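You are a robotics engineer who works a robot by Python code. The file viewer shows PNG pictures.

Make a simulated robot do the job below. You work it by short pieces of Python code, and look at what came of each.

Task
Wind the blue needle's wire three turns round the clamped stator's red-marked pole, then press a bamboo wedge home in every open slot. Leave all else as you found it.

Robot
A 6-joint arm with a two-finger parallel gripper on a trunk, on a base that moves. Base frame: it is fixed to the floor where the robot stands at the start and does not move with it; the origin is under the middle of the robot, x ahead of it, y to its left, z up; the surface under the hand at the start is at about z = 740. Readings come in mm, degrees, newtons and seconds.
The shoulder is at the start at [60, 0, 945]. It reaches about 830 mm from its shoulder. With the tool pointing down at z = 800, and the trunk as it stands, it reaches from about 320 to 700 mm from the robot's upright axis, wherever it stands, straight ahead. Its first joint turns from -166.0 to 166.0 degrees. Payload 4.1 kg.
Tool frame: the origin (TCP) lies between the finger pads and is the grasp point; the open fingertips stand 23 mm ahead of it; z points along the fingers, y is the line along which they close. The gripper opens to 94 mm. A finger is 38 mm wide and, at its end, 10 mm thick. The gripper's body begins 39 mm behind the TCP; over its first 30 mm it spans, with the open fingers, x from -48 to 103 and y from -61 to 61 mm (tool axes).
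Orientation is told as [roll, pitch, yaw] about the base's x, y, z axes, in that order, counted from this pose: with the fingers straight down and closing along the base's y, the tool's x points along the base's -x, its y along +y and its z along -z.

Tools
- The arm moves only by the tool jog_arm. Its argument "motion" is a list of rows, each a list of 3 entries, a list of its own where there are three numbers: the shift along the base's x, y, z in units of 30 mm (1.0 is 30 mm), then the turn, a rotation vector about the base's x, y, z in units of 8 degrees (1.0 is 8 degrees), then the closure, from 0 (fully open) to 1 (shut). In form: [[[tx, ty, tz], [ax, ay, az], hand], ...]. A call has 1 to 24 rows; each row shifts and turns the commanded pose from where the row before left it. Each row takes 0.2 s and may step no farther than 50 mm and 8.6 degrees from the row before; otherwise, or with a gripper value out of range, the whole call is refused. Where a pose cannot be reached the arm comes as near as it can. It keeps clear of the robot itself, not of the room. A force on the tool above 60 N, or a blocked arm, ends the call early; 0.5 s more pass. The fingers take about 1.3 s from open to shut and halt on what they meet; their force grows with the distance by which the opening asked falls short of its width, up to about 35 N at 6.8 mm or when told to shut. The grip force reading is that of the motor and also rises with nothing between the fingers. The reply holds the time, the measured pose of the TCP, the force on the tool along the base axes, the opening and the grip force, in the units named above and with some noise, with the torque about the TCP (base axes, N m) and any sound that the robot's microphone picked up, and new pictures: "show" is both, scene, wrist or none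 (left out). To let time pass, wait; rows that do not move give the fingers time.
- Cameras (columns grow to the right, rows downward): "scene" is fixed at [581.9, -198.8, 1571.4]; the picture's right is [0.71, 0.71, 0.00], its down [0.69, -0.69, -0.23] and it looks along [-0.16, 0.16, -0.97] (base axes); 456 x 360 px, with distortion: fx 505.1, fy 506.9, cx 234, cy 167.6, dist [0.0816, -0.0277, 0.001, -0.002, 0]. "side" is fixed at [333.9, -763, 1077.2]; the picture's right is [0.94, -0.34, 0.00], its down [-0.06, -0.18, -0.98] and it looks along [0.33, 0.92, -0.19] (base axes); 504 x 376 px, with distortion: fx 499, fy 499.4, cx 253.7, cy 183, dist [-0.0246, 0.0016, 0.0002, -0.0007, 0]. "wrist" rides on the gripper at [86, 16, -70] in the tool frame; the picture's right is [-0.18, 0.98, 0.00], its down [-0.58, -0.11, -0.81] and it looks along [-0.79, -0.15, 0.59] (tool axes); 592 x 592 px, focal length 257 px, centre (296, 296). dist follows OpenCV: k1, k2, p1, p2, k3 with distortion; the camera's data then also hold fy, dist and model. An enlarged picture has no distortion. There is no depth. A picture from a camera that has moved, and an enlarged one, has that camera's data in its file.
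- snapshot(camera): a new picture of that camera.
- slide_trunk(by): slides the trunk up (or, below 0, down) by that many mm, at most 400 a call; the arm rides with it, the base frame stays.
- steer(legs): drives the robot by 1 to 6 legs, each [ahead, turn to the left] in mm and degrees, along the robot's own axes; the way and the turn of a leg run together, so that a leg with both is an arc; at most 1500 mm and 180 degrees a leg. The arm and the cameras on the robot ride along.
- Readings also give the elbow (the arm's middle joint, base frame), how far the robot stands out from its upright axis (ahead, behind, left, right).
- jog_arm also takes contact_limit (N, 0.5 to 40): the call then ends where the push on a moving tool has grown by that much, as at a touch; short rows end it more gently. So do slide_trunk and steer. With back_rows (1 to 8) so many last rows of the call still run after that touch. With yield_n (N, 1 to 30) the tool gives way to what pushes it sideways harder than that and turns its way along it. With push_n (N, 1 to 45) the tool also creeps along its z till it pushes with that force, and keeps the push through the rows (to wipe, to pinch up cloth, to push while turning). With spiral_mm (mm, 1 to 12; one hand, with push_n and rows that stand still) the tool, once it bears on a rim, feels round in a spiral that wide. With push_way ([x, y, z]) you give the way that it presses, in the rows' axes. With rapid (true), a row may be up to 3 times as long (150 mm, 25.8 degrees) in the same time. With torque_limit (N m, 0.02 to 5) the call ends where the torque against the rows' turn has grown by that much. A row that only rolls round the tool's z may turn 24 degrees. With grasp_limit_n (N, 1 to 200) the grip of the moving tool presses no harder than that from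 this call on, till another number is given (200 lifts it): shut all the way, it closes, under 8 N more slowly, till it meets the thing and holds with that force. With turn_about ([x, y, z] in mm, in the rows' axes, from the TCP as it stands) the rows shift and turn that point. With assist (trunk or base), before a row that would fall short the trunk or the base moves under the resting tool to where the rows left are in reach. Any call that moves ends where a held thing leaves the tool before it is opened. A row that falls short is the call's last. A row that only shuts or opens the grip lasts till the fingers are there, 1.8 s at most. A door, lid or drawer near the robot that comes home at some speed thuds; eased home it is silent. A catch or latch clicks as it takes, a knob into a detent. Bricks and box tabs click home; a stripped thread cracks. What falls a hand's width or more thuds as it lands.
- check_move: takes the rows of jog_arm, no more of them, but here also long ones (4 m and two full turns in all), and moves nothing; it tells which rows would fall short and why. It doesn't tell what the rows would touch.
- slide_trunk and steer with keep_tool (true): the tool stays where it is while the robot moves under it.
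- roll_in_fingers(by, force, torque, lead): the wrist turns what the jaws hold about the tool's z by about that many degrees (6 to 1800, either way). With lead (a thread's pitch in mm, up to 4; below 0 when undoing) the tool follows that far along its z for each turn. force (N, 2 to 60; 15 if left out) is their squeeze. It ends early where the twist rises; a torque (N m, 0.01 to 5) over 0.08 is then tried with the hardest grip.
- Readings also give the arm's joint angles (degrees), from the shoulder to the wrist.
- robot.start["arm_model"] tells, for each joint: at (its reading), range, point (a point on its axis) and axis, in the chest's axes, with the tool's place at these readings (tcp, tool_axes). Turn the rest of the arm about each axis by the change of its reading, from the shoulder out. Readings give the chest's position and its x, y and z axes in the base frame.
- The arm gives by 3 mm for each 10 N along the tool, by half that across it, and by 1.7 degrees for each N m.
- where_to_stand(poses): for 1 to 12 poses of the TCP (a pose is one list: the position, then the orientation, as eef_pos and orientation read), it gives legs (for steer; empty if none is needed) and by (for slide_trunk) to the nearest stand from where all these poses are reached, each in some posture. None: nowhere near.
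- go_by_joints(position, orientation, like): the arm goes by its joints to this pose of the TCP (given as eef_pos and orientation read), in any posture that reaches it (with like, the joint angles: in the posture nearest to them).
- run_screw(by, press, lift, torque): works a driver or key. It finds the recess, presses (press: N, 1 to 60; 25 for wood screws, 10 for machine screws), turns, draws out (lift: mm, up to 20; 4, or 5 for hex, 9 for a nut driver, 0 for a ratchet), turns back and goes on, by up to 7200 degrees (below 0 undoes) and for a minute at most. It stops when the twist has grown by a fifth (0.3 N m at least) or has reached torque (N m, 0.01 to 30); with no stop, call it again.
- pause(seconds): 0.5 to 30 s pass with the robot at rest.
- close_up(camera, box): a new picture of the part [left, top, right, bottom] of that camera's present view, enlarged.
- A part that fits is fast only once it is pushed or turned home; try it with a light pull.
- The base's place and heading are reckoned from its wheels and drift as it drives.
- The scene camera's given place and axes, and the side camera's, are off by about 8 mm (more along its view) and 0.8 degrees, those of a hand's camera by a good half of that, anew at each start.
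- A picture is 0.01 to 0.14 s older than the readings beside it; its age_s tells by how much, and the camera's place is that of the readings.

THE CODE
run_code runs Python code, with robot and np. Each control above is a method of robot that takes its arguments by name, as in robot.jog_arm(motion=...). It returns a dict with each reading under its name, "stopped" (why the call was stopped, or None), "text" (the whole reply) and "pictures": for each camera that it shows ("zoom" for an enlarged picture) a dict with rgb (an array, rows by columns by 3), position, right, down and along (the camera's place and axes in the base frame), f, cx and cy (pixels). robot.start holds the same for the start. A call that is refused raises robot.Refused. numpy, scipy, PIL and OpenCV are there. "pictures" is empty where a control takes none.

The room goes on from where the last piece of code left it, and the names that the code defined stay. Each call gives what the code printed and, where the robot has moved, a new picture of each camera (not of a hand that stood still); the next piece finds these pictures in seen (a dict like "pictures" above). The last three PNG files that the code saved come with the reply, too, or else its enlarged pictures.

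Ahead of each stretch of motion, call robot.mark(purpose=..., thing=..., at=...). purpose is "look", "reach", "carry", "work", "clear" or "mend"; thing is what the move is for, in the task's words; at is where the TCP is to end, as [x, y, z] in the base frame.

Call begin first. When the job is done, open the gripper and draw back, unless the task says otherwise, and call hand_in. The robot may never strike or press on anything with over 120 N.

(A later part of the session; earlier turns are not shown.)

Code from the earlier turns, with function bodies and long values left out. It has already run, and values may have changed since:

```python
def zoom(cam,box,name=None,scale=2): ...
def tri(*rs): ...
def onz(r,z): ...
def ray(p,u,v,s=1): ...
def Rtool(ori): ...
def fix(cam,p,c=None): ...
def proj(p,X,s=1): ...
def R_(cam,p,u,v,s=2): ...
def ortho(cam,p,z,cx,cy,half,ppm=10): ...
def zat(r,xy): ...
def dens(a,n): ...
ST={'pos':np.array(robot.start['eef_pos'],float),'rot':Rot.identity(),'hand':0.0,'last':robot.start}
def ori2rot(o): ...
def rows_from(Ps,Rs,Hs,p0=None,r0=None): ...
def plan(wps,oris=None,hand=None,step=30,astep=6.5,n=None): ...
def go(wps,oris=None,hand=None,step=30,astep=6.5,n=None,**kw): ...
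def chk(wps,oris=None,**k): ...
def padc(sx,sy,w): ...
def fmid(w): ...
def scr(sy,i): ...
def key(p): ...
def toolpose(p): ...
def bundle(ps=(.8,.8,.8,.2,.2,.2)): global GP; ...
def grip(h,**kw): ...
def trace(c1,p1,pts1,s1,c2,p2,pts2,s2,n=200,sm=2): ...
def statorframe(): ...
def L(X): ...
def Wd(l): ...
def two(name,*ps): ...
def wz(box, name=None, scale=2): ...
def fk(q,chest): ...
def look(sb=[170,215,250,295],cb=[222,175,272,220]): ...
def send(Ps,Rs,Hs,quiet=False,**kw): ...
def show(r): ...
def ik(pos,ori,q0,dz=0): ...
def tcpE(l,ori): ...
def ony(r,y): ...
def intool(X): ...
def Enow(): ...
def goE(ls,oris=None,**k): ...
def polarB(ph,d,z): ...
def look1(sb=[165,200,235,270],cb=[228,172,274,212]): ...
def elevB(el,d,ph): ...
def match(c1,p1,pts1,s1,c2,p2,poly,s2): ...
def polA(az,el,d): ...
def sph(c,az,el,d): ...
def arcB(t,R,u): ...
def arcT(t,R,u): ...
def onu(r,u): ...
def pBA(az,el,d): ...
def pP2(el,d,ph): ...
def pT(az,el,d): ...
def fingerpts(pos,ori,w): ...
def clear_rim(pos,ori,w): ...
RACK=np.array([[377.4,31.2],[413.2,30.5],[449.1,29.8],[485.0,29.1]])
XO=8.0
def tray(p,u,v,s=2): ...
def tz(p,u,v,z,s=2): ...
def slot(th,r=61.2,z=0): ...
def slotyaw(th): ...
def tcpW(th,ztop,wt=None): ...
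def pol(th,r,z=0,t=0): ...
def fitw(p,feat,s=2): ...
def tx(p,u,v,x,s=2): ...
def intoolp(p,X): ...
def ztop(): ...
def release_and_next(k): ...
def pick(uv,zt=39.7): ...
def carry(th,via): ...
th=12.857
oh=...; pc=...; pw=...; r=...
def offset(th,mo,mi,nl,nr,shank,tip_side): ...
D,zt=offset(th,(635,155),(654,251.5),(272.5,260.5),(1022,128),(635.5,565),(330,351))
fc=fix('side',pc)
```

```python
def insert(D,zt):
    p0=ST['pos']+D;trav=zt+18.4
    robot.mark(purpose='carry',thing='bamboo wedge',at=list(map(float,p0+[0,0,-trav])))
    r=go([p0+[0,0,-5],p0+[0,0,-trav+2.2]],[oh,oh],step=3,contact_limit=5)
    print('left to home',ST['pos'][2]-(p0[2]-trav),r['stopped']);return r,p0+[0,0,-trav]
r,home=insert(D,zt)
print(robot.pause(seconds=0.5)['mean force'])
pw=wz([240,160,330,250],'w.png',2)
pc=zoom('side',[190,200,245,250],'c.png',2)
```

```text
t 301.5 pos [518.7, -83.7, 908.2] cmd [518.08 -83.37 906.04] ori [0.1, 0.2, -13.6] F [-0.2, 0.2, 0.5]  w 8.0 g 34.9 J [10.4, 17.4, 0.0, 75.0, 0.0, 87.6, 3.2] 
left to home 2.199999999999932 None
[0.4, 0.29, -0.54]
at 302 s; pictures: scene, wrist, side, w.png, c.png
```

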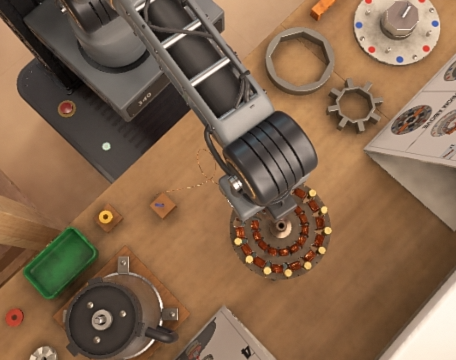

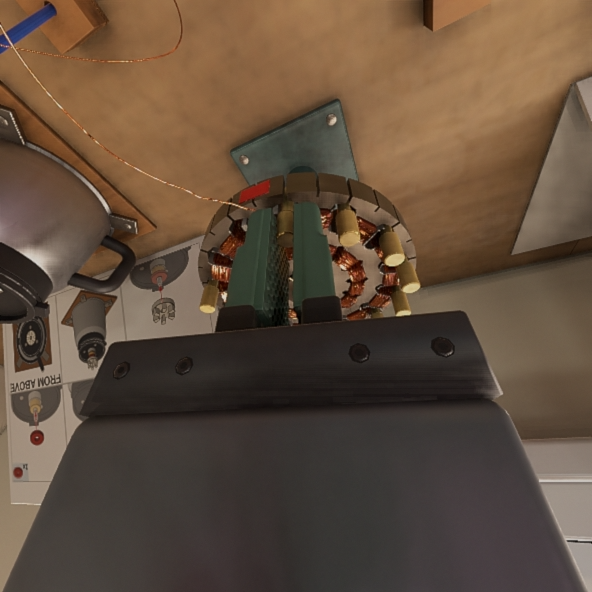

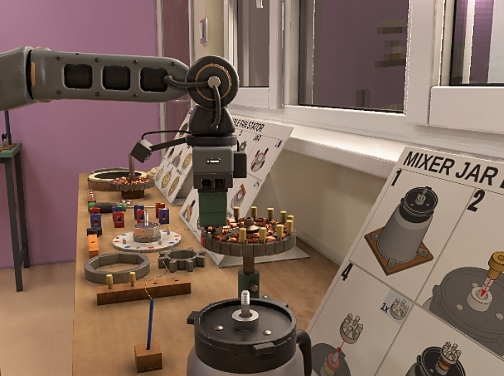

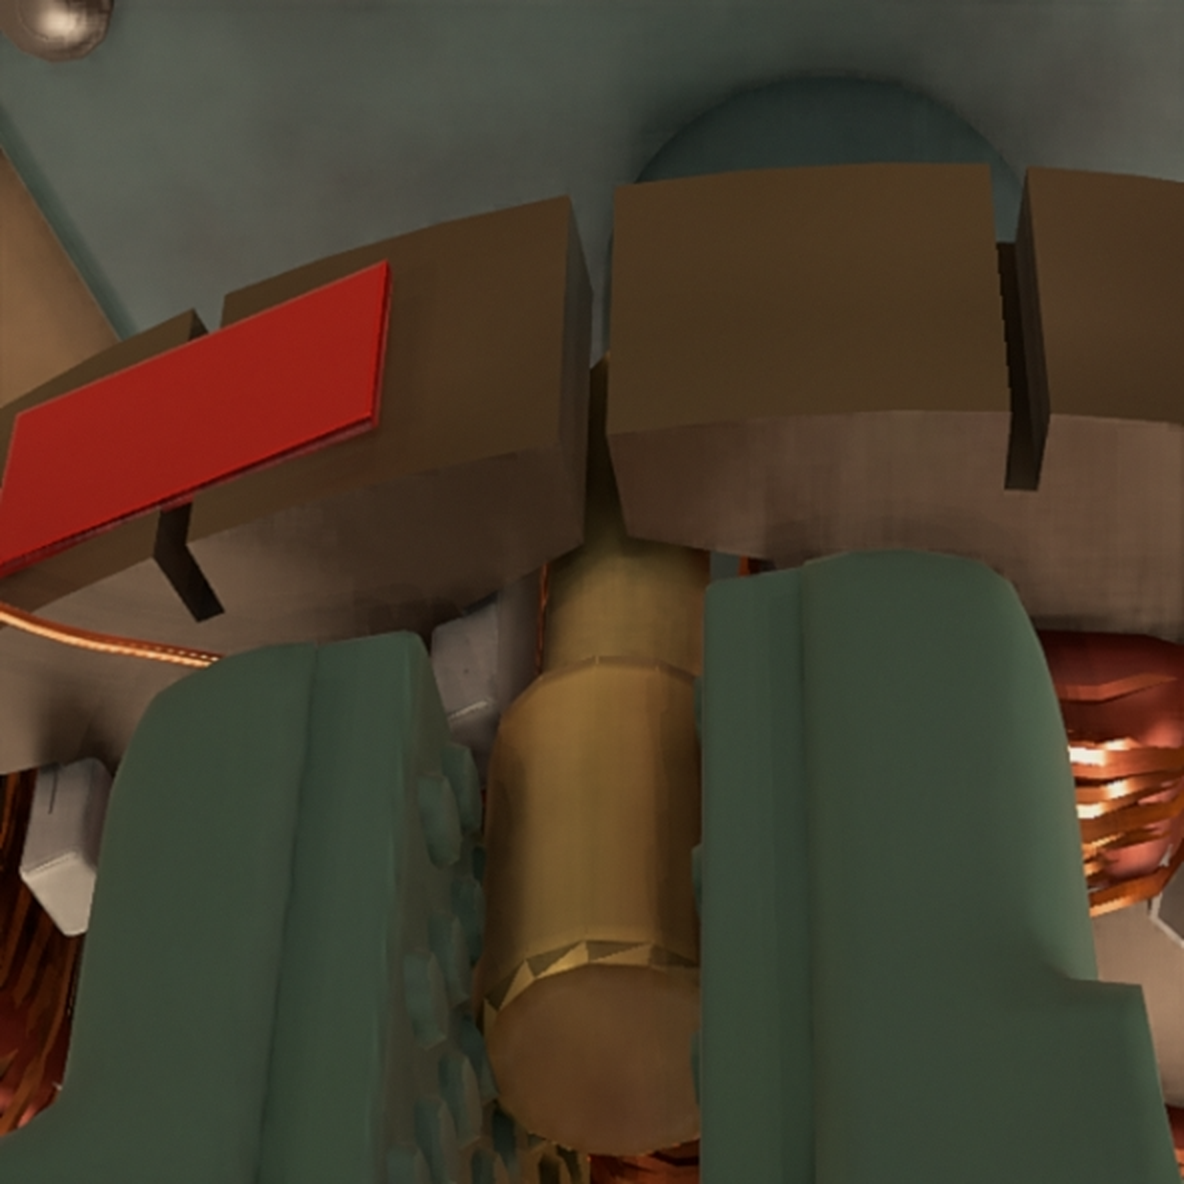

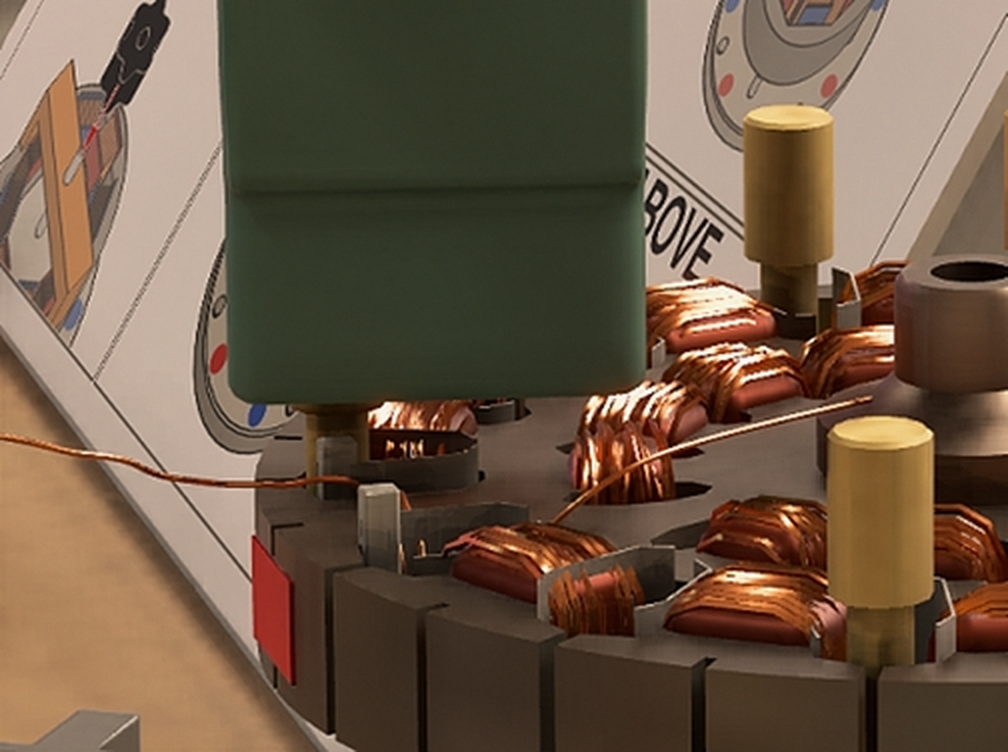

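```python
def press(home):
    robot.mark(purpose='work',thing='bamboo wedge',at=list(map(float,home)))
    r=go([home+[0,0,-4.2]],[oh],step=1.1,contact_limit=15)
    heard=[l for l in r['text'].split('\n') if 'heard' in l];f=r['force'][2]
    if heard and f>4:
        r=go([ST['pos']+[0,0,f/2.05+1.5]],[oh],step=2)
        q=robot.pause(seconds=0.5);print('pull',q['mean force'],q['eef_pos'],[l for l in q['text'].split('\n') if 'heard' in l])
    return r
r=press(home)
pc=zoom('side',[190,200,245,250],'c.png',2)
```

```text
t 303.5 pos [518.5, -84.5, 904.6] cmd [518.08 -83.37 899.64] ori [0.0, -0.1, -13.4] F [1.4, 0.0, 8.4]  w 8.0 g 34.4 J [10.4, 17.3, 0.0, 75.6, 0.0, 87.0, 3.2] 
   ['heard: snap']
t 304.5 pos [518.6, -84.5, 904.6] cmd [518.08 -83.37 905.24] ori [-0.1, 0.1, -13.6] F [-0.7, -1.3, -3.0]  w 8.0 g 34.4 J [10.3, 17.3, 0.0, 75.5, 0.0, 87.3, 3.2] 
pull [-0.94, -0.02, -2.4] [518.6, -84.5, 904.6] []
at 305 s; pictures: scene, wrist, side, c.png
```

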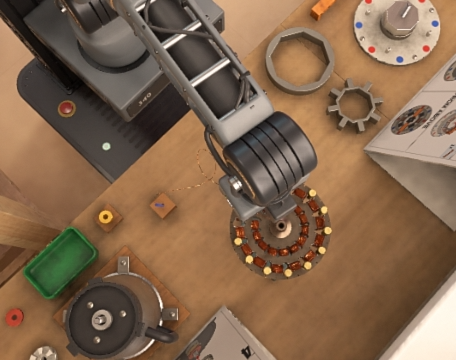

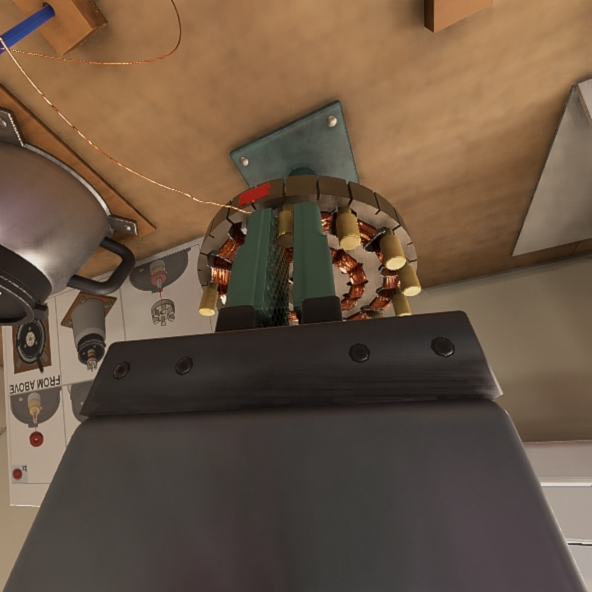

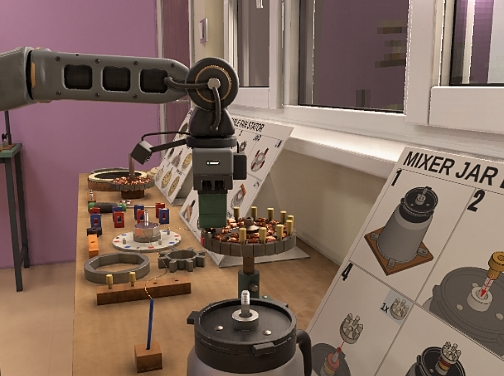

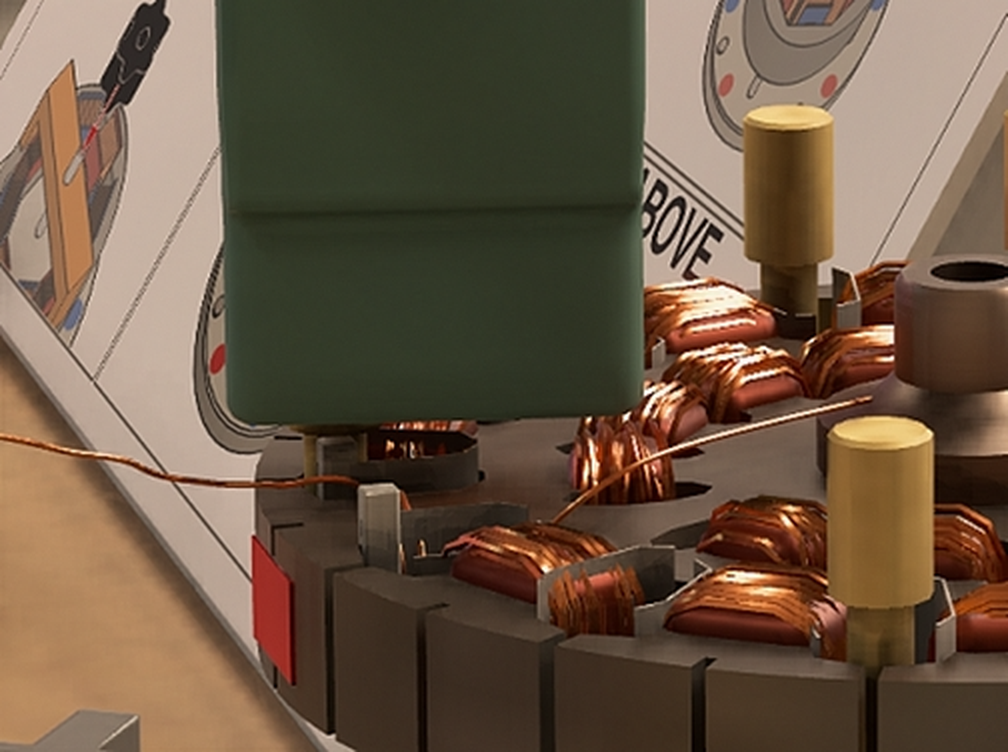

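```python
r=release_and_next(1)
print(robot.pause(seconds=0.5)['eef_pos'])
pw=wz([220,110,350,240],'w.png',2)
a,b=look1(sb=[185,198,250,255],cb=[228,172,280,222])
```

```text
t 306.7 pos [518.7, -83.1, 926.7] cmd [518.08 -83.37 927.24] ori [-0.1, 0.0, -13.5] F [0.5, 0.3, 0.0]  w 13.8 g 0.1 J [10.3, 17.9, 0.0, 70.9, 0.0, 91.3, 3.2] 
t 309.2 pos [421.3, 28.8, 821.8] cmd [421.2  30.5 822. ] ori [0.0, -0.1, 0.1] F [0.4, -0.8, -0.7]  w 21.7 g 0.0 J [-4.7, -0.2, 0.0, 111.4, 0.1, 68.7, 4.6] 
[421.4, 28.7, 822.1]
at 310 s; pictures: scene, wrist, side, w.png, a.png
```

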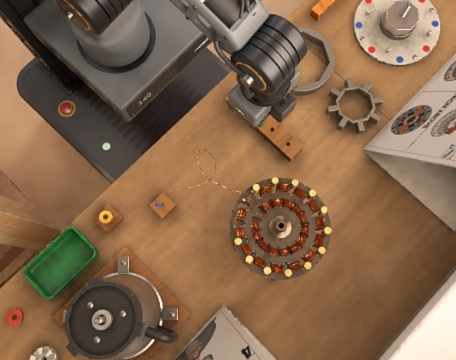

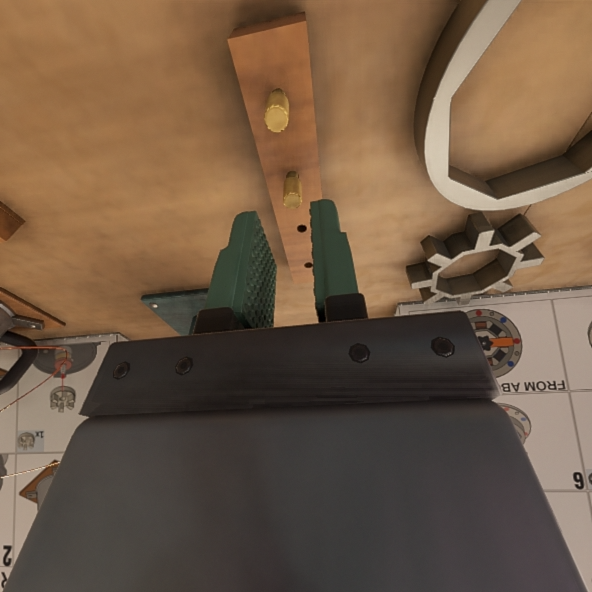

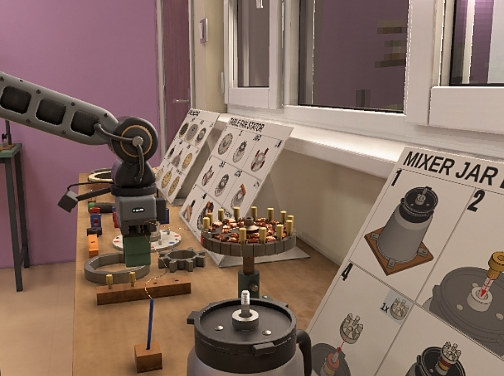

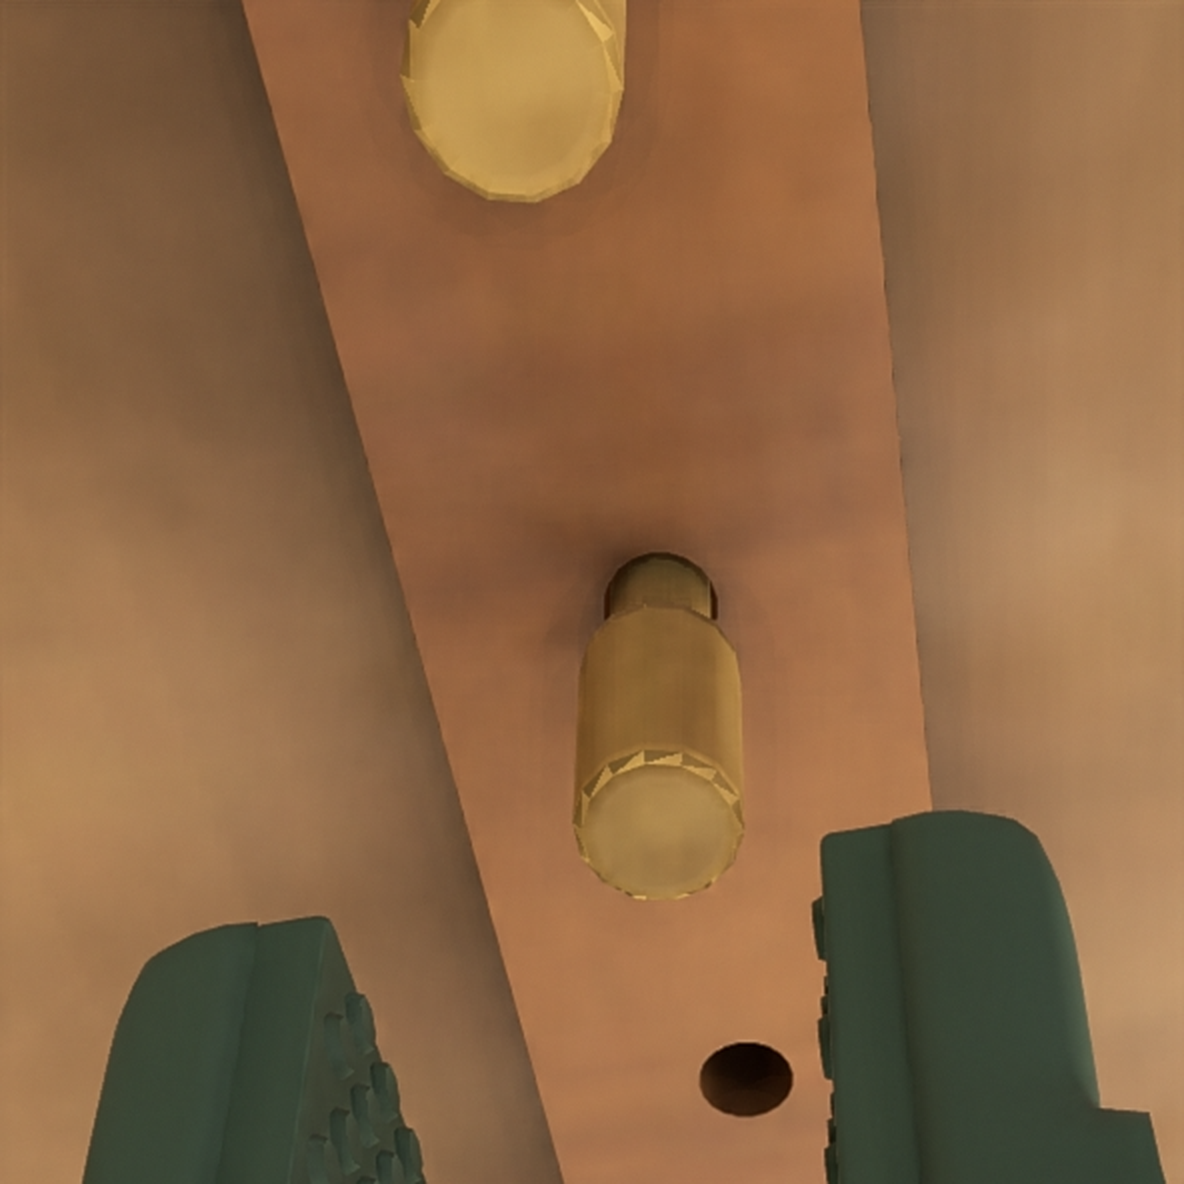

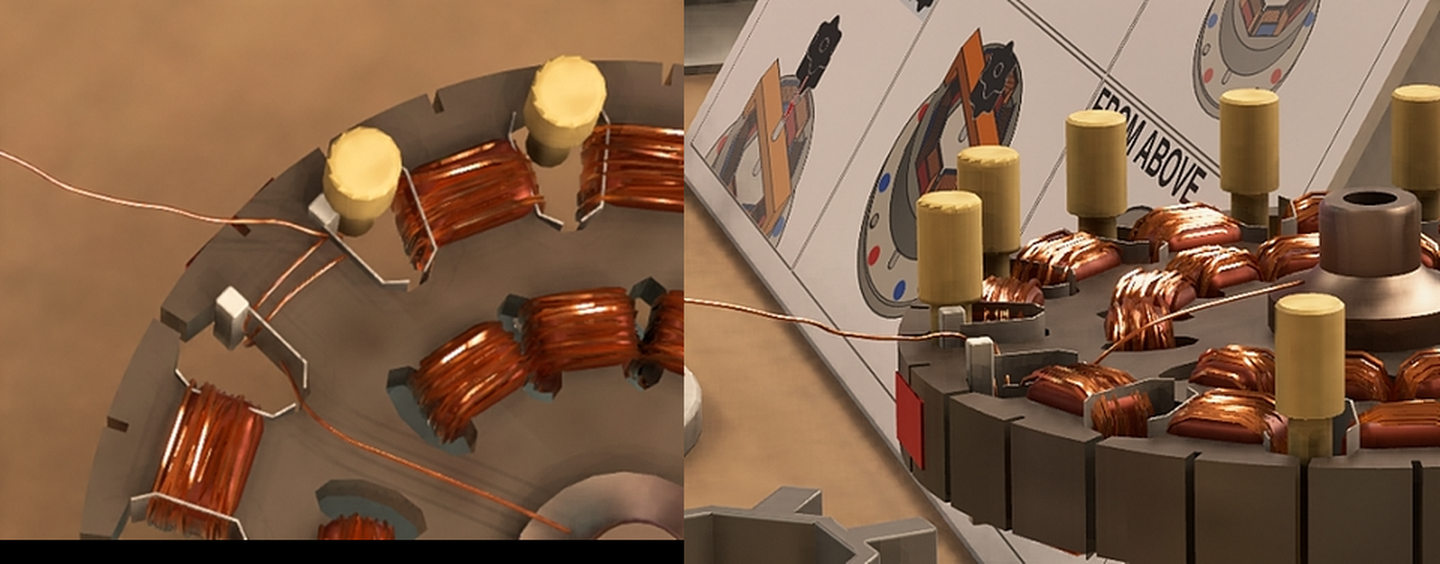

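```python
r=pick((660,832))
th=-12.857
if 7<r['width']<9.5:
    r,oh=carry(th,[[435,18,892],[470,-30,952],[504,-84,956]])
    print(robot.pause(seconds=0.5)['eef_pos'])
    pw=wz([240,150,330,240],'w.png',2)
    pc=zoom('side',[190,200,245,250],'c.png',2)
```

```text
wedge in tool [ 8.42  2.08 39.7 ]
t 310.8 pos [422.1, 32.9, 794.4] cmd [421.98  32.73 793.8 ] ori [0.0, -0.1, 0.1] F [-0.1, -0.1, 0.0]  w 17.0 g 0.0 J [-5.1, 1.6, 0.0, 114.4, 0.1, 64.0, 5.0] 
t 311.5 pos [422.1, 32.5, 794.3] cmd [421.98  32.73 793.8 ] ori [-0.1, -0.1, 0.1] F [0.3, -1.1, -0.4] [-0.11, -0.2, -0.18] w 7.7 g 35.2 J [-5.1, 1.6, 0.0, 114.4, 0.0, 64.0, 5.0] 
t 313.1 pos [421.7, 32.9, 822.0] cmd [421.98  32.73 820.8 ] ori [0.0, -0.1, 0.1] F [0.0, 0.3, 1.0]  w 7.7 g 35.7 J [-5.1, 0.0, 0.0, 111.3, 0.1, 68.7, 5.0] 
t 316.0 pos [517.0, -107.9, 935.7] cmd [ 517.18 -107.38  935.07] ori [0.0, -0.3, 11.8] F [-0.2, -0.2, -0.1]  w 7.7 g 35.0 J [13.2, 18.8, 0.0, 68.2, 0.0, 92.8, -25.0] 
[517.0, -107.7, 935.8]
at 316 s; pictures: scene, wrist, side, w.png, c.png
```

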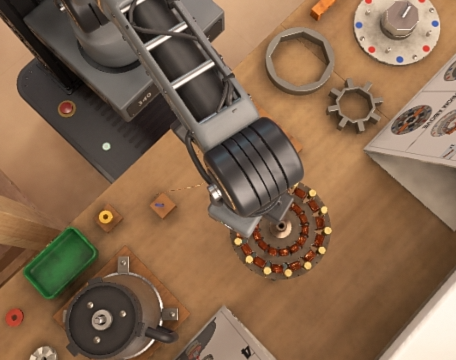

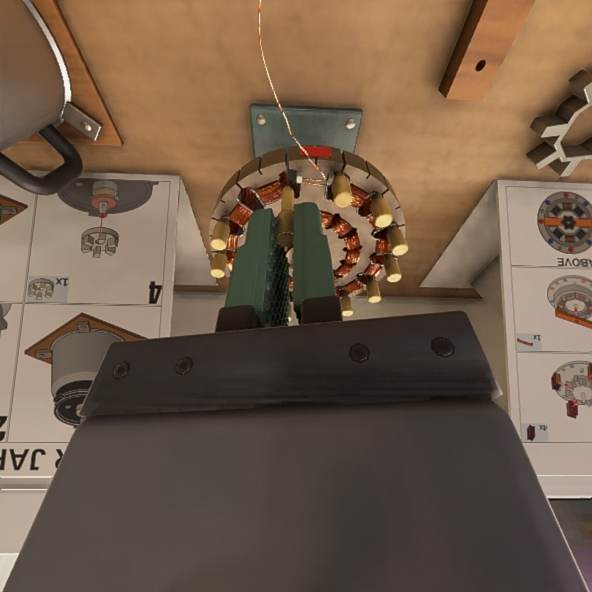

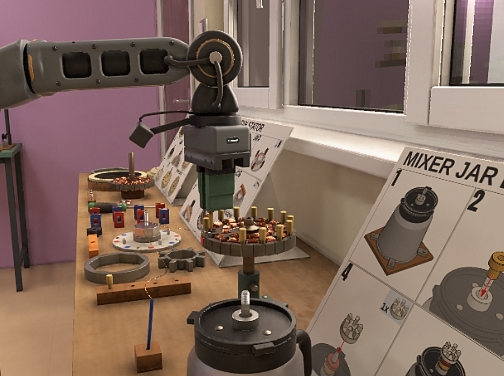

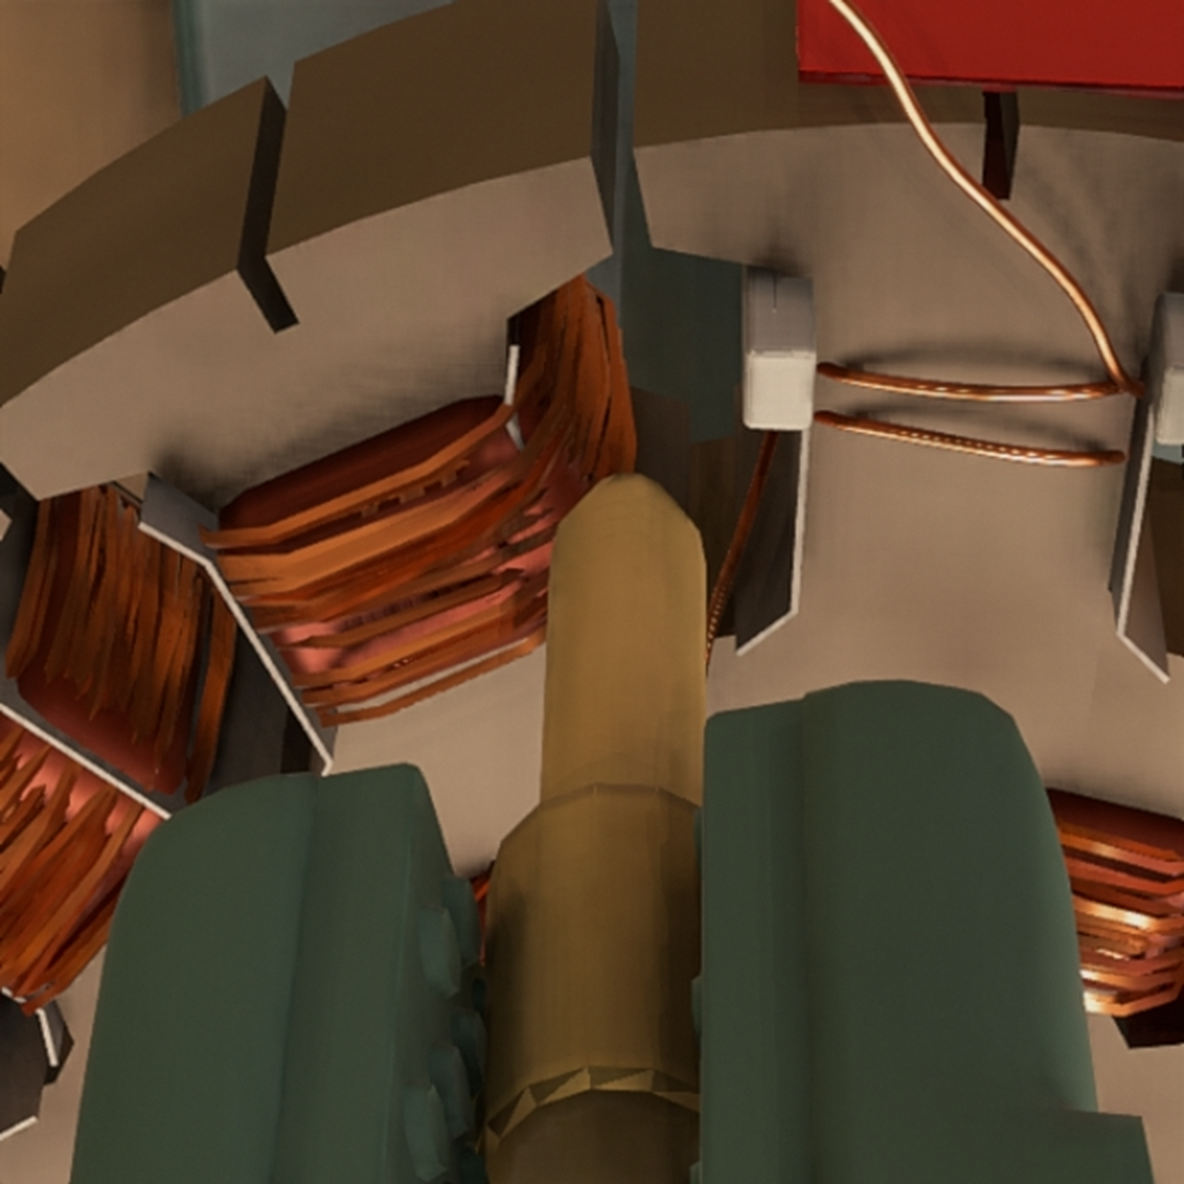

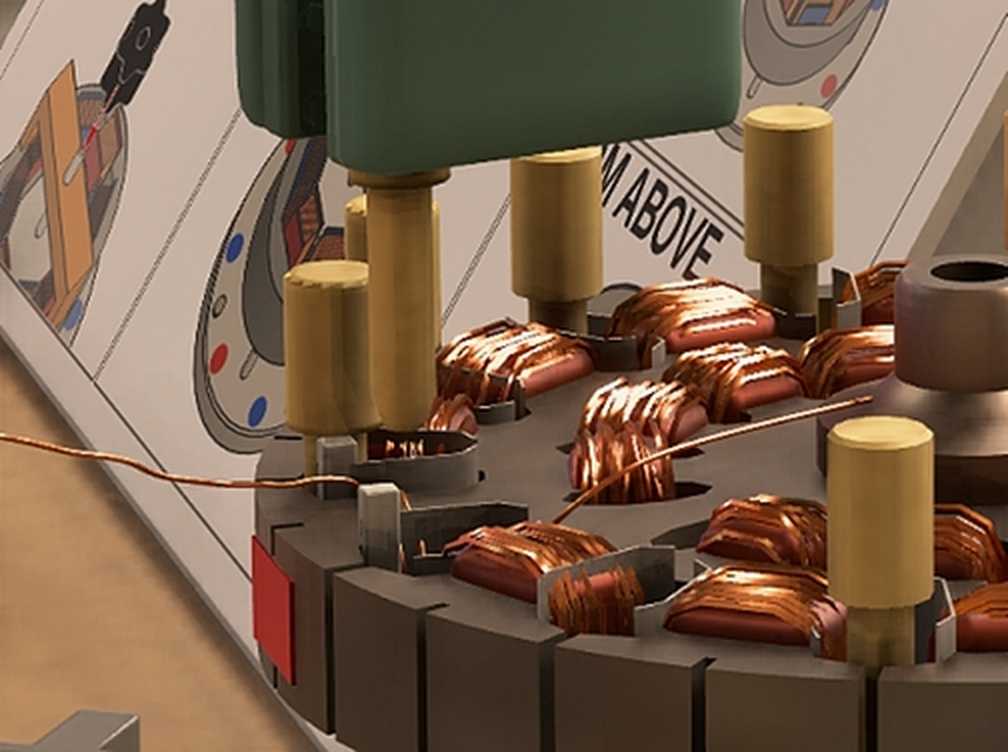

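```python
D,zt=offset(th,(612,153),(632,249),(252.5,262),(1001,125.5),(628,563),(403,427))
assert np.linalg.norm(D)<3
r,home=insert(D,zt)
print(robot.pause(seconds=0.5)['mean force'])
pw=wz([240,160,330,250],'w.png',1)
pc=zoom('side',[190,200,245,250],'c.png',2)
```

```text
fit [ 0.89  1.23 -2.38] [-0.4 -1.1  0.5  2.   0.1 -0.7 -0.2 -0.2] slot [ 8.16  0.18 63.86] wedge [ 9.2  -0.26 46.41] dy 0.44 ds -0.12 tip z 12.67 D [-0.01  0.44]
t 319.0 pos [518.9, -108.1, 906.7] cmd [ 517.17 -106.93  906.2 ] ori [0.0, -0.3, 11.8] F [0.0, -0.8, 0.5]  w 7.7 g 34.8 J [13.2, 18.1, 0.0, 74.1, 0.0, 87.6, -24.9] 
left to home 2.199999999999932 None
[0.62, 0.58, 0.1]
at 320 s; pictures: scene, wrist, side, w.png, c.png
```

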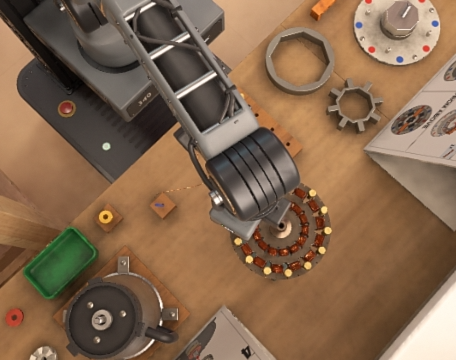

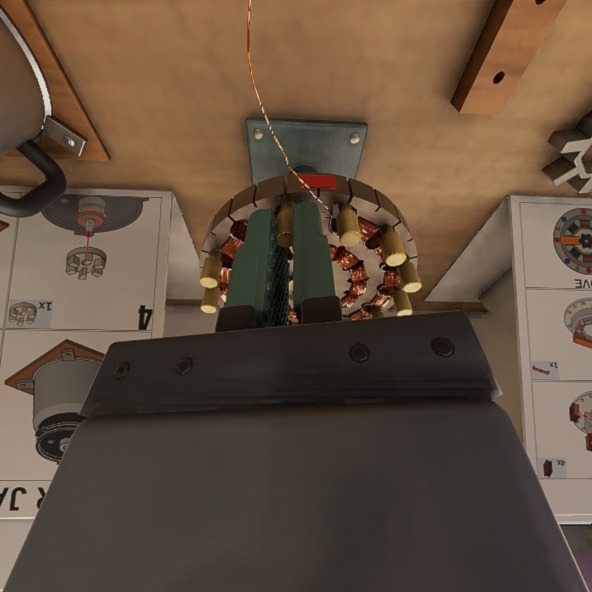

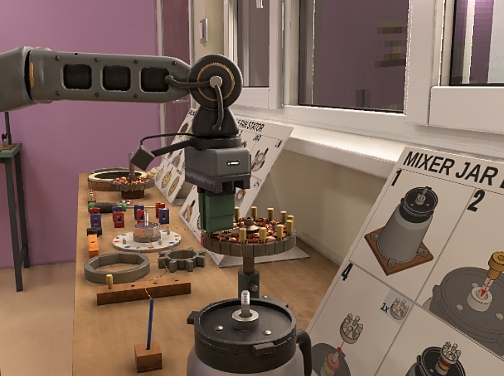

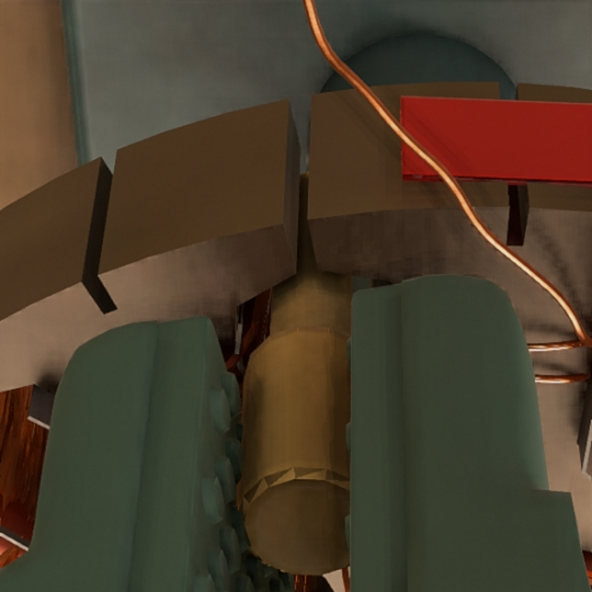

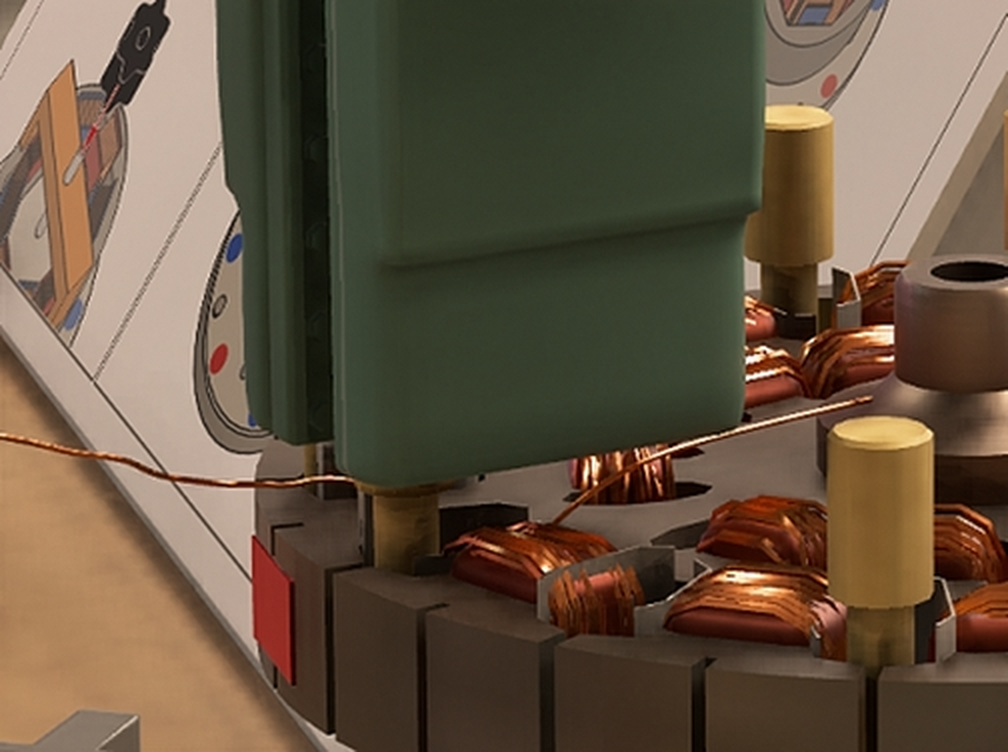

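```python
r=press(home)
pc=zoom('side',[190,200,245,250],'c.png',1)
```

```text
t 321.1 pos [517.4, -107.5, 905.6] cmd [ 517.17 -106.93  899.8 ] ori [-0.1, -0.4, 11.8] F [2.0, -0.1, 9.0]  w 7.7 g 35.3 J [13.1, 18.0, 0.0, 74.6, 0.0, 87.1, -24.9] 
   ['heard: snap']
t 322.0 pos [517.5, -107.5, 905.6] cmd [ 517.17 -106.93  905.69] ori [0.0, -0.2, 11.8] F [0.2, -0.2, -2.2]  w 7.7 g 34.7 J [13.1, 18.1, 0.0, 74.4, 0.0, 87.4, -24.9] 
pull [-0.68, 0.11, -2.54] [517.5, -107.5, 905.6] []
at 323 s; pictures: scene, wrist, side, c.png
```

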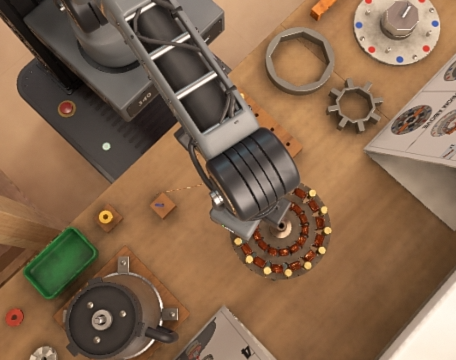

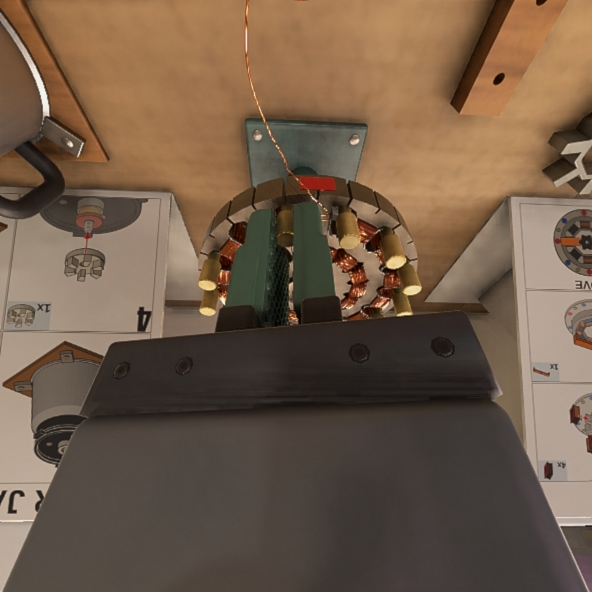

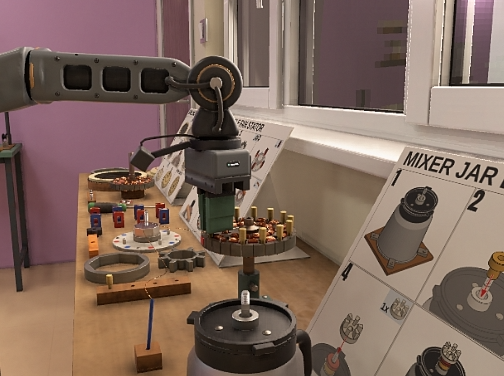

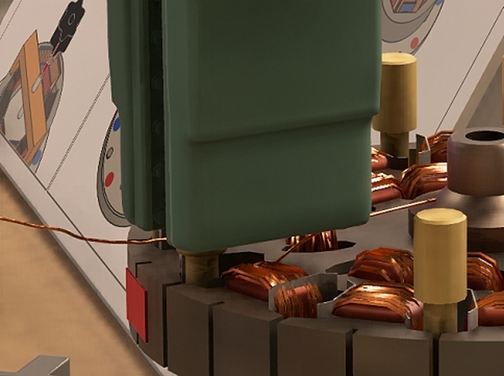

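```python
RACK[0][1]+=1.5
r=release_and_next(0)
print(robot.pause(seconds=0.5)['eef_pos'])
pw=wz([220,110,350,240],'w.png',2)
a,b=look1(sb=[185,198,250,255],cb=[228,172,280,222])
```

```text
t 324.2 pos [516.4, -105.9, 928.3] cmd [ 517.17 -106.93  927.69] ori [0.0, -0.3, 11.8] F [0.4, -0.5, -0.1]  w 13.8 g 0.1 J [13.1, 18.5, 0.0, 69.8, 0.1, 91.5, -24.9] 
t 327.0 pos [385.5, 33.2, 823.1] cmd [385.4  32.7 822. ] ori [0.0, 0.1, 0.1] F [0.6, 0.6, 0.2]  w 22.0 g 0.0 J [-5.7, -6.5, 0.0, 117.9, 0.0, 68.8, 5.5] 
[385.6, 33.0, 823.5]
at 327 s; pictures: scene, wrist, side, w.png, a.png
```

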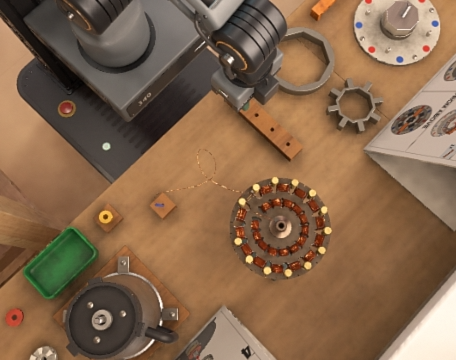

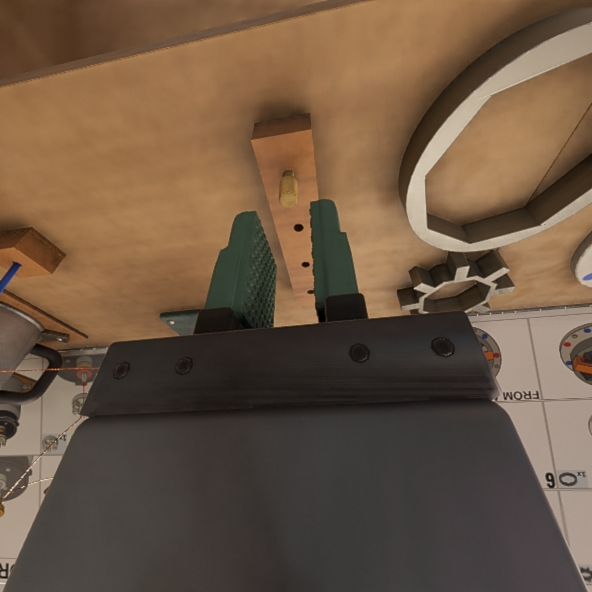

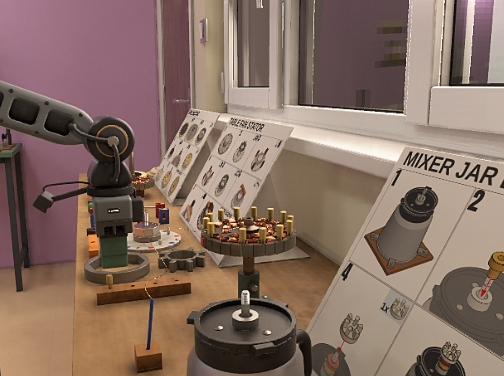

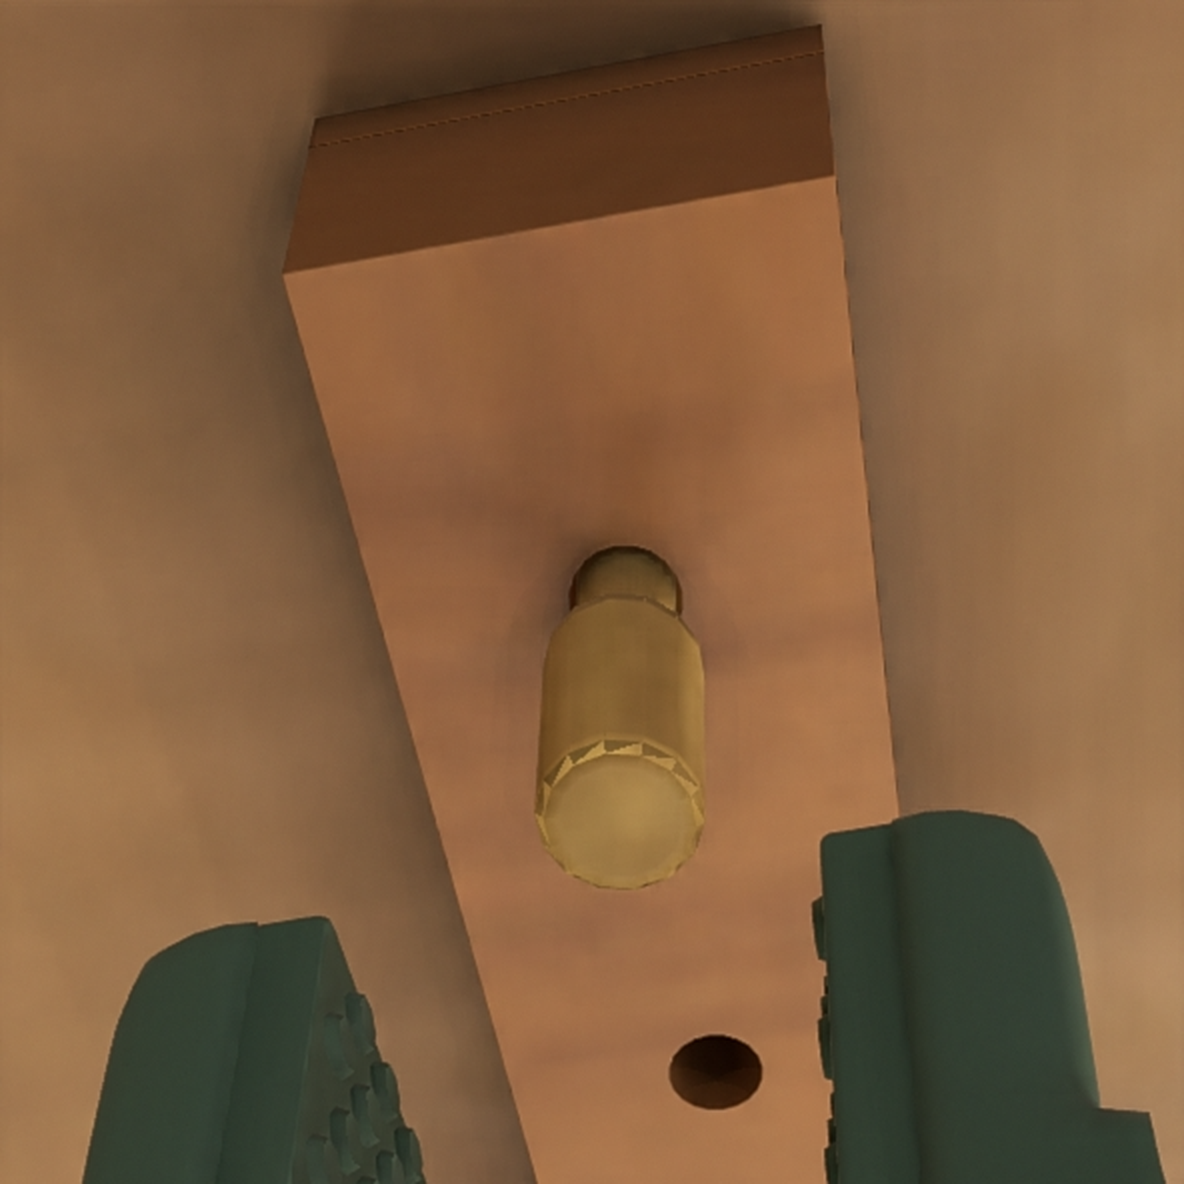

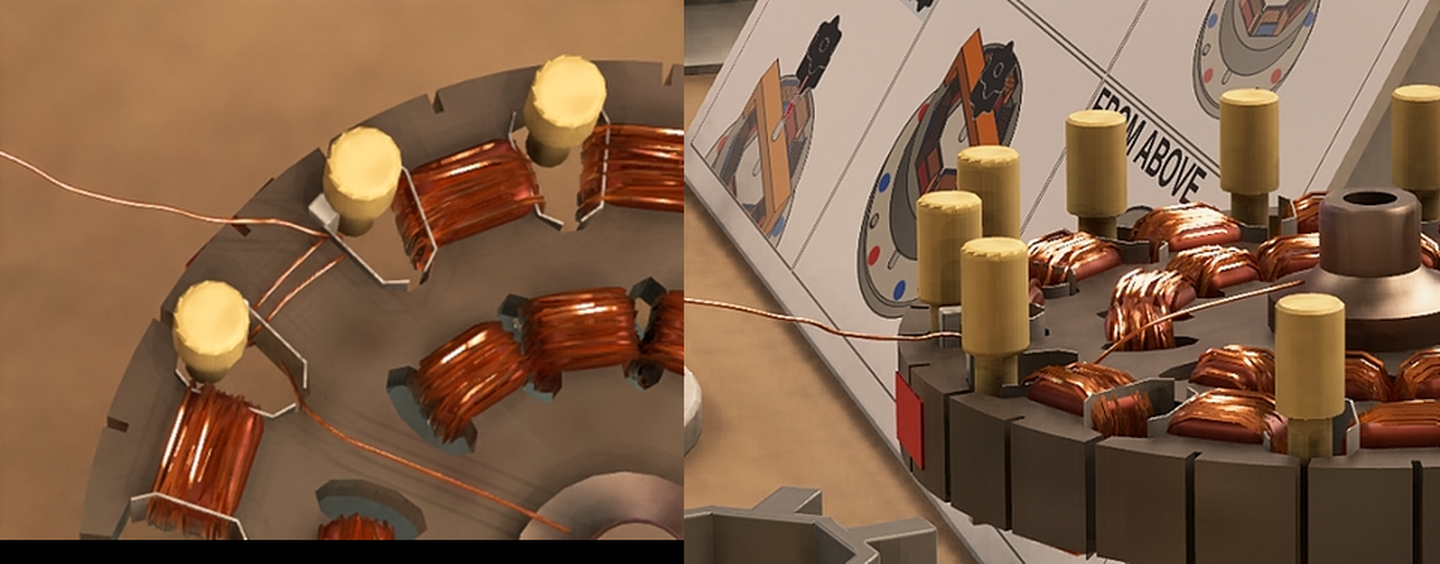

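```python
poly=[(u-684,v) for u,v in [(1097,362),(1115,343),(1140,329),(1180,314),(1240,299),(1303,284)]]
for m in match('scene',a,[(325,425),(355,442),(400,460),(450,480),(500,502)],1.5,'side',b,poly,1.5):
    print([L(X).round(1) for j,X in m])
r=pick((620,822))
th=-38.571
if 7<r['width']<9.5:
    r,oh=carry(th,[[404,18,892],[455,-35,954],[508,-108,958]])
    print(robot.pause(seconds=0.5)['eef_pos'])
    pw=wz([240,150,330,240],'w.png',2)
    pc=zoom('side',[195,200,250,250],'c.png',2)
```

```text
[array([ 41.6, -11. ,   4.2])]
[array([ 37.3, -10.1,   5.8])]
[array([31.6, -7.9,  6.5])]
[array([25.4, -5.4,  6.8])]
[array([19. , -3. ,  6.8])]
wedge in tool [ 9.41  0.07 39.7 ]
t 328.8 pos [385.7, 32.9, 793.4] cmd [385.19  32.92 793.8 ] ori [0.0, 0.1, 0.2] F [-0.5, 0.6, -0.3]  w 16.9 g 0.1 J [-5.7, -4.8, 0.0, 121.3, 0.1, 63.6, 5.5] 
t 329.6 pos [385.7, 32.9, 793.4] cmd [385.19  32.92 793.8 ] ori [0.0, 0.1, 0.2] F [0.0, 0.4, -0.1] [0.06, -0.07, -0.03] w 7.8 g 35.8 J [-5.7, -4.8, 0.0, 121.4, 0.1, 63.6, 5.5] 
t 331.2 pos [385.8, 33.0, 823.2] cmd [385.19  32.92 820.8 ] ori [0.0, 0.1, 0.2] F [0.0, -0.1, -0.3]  w 7.8 g 35.0 J [-5.8, -6.4, 0.0, 118.1, 0.1, 68.4, 5.6] 
t 334.5 pos [528.1, -128.7, 936.1] cmd [ 526.85 -128.4   935.07] ori [-0.2, -0.3, 37.7] F [-0.4, 0.0, 0.3]  w 7.8 g 34.5 J [15.5, 22.2, 0.0, 63.3, 0.2, 94.3, -53.2] 
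[528.0, -128.7, 935.7]
at 335 s; pictures: scene, wrist, side, w.png, c.png
```

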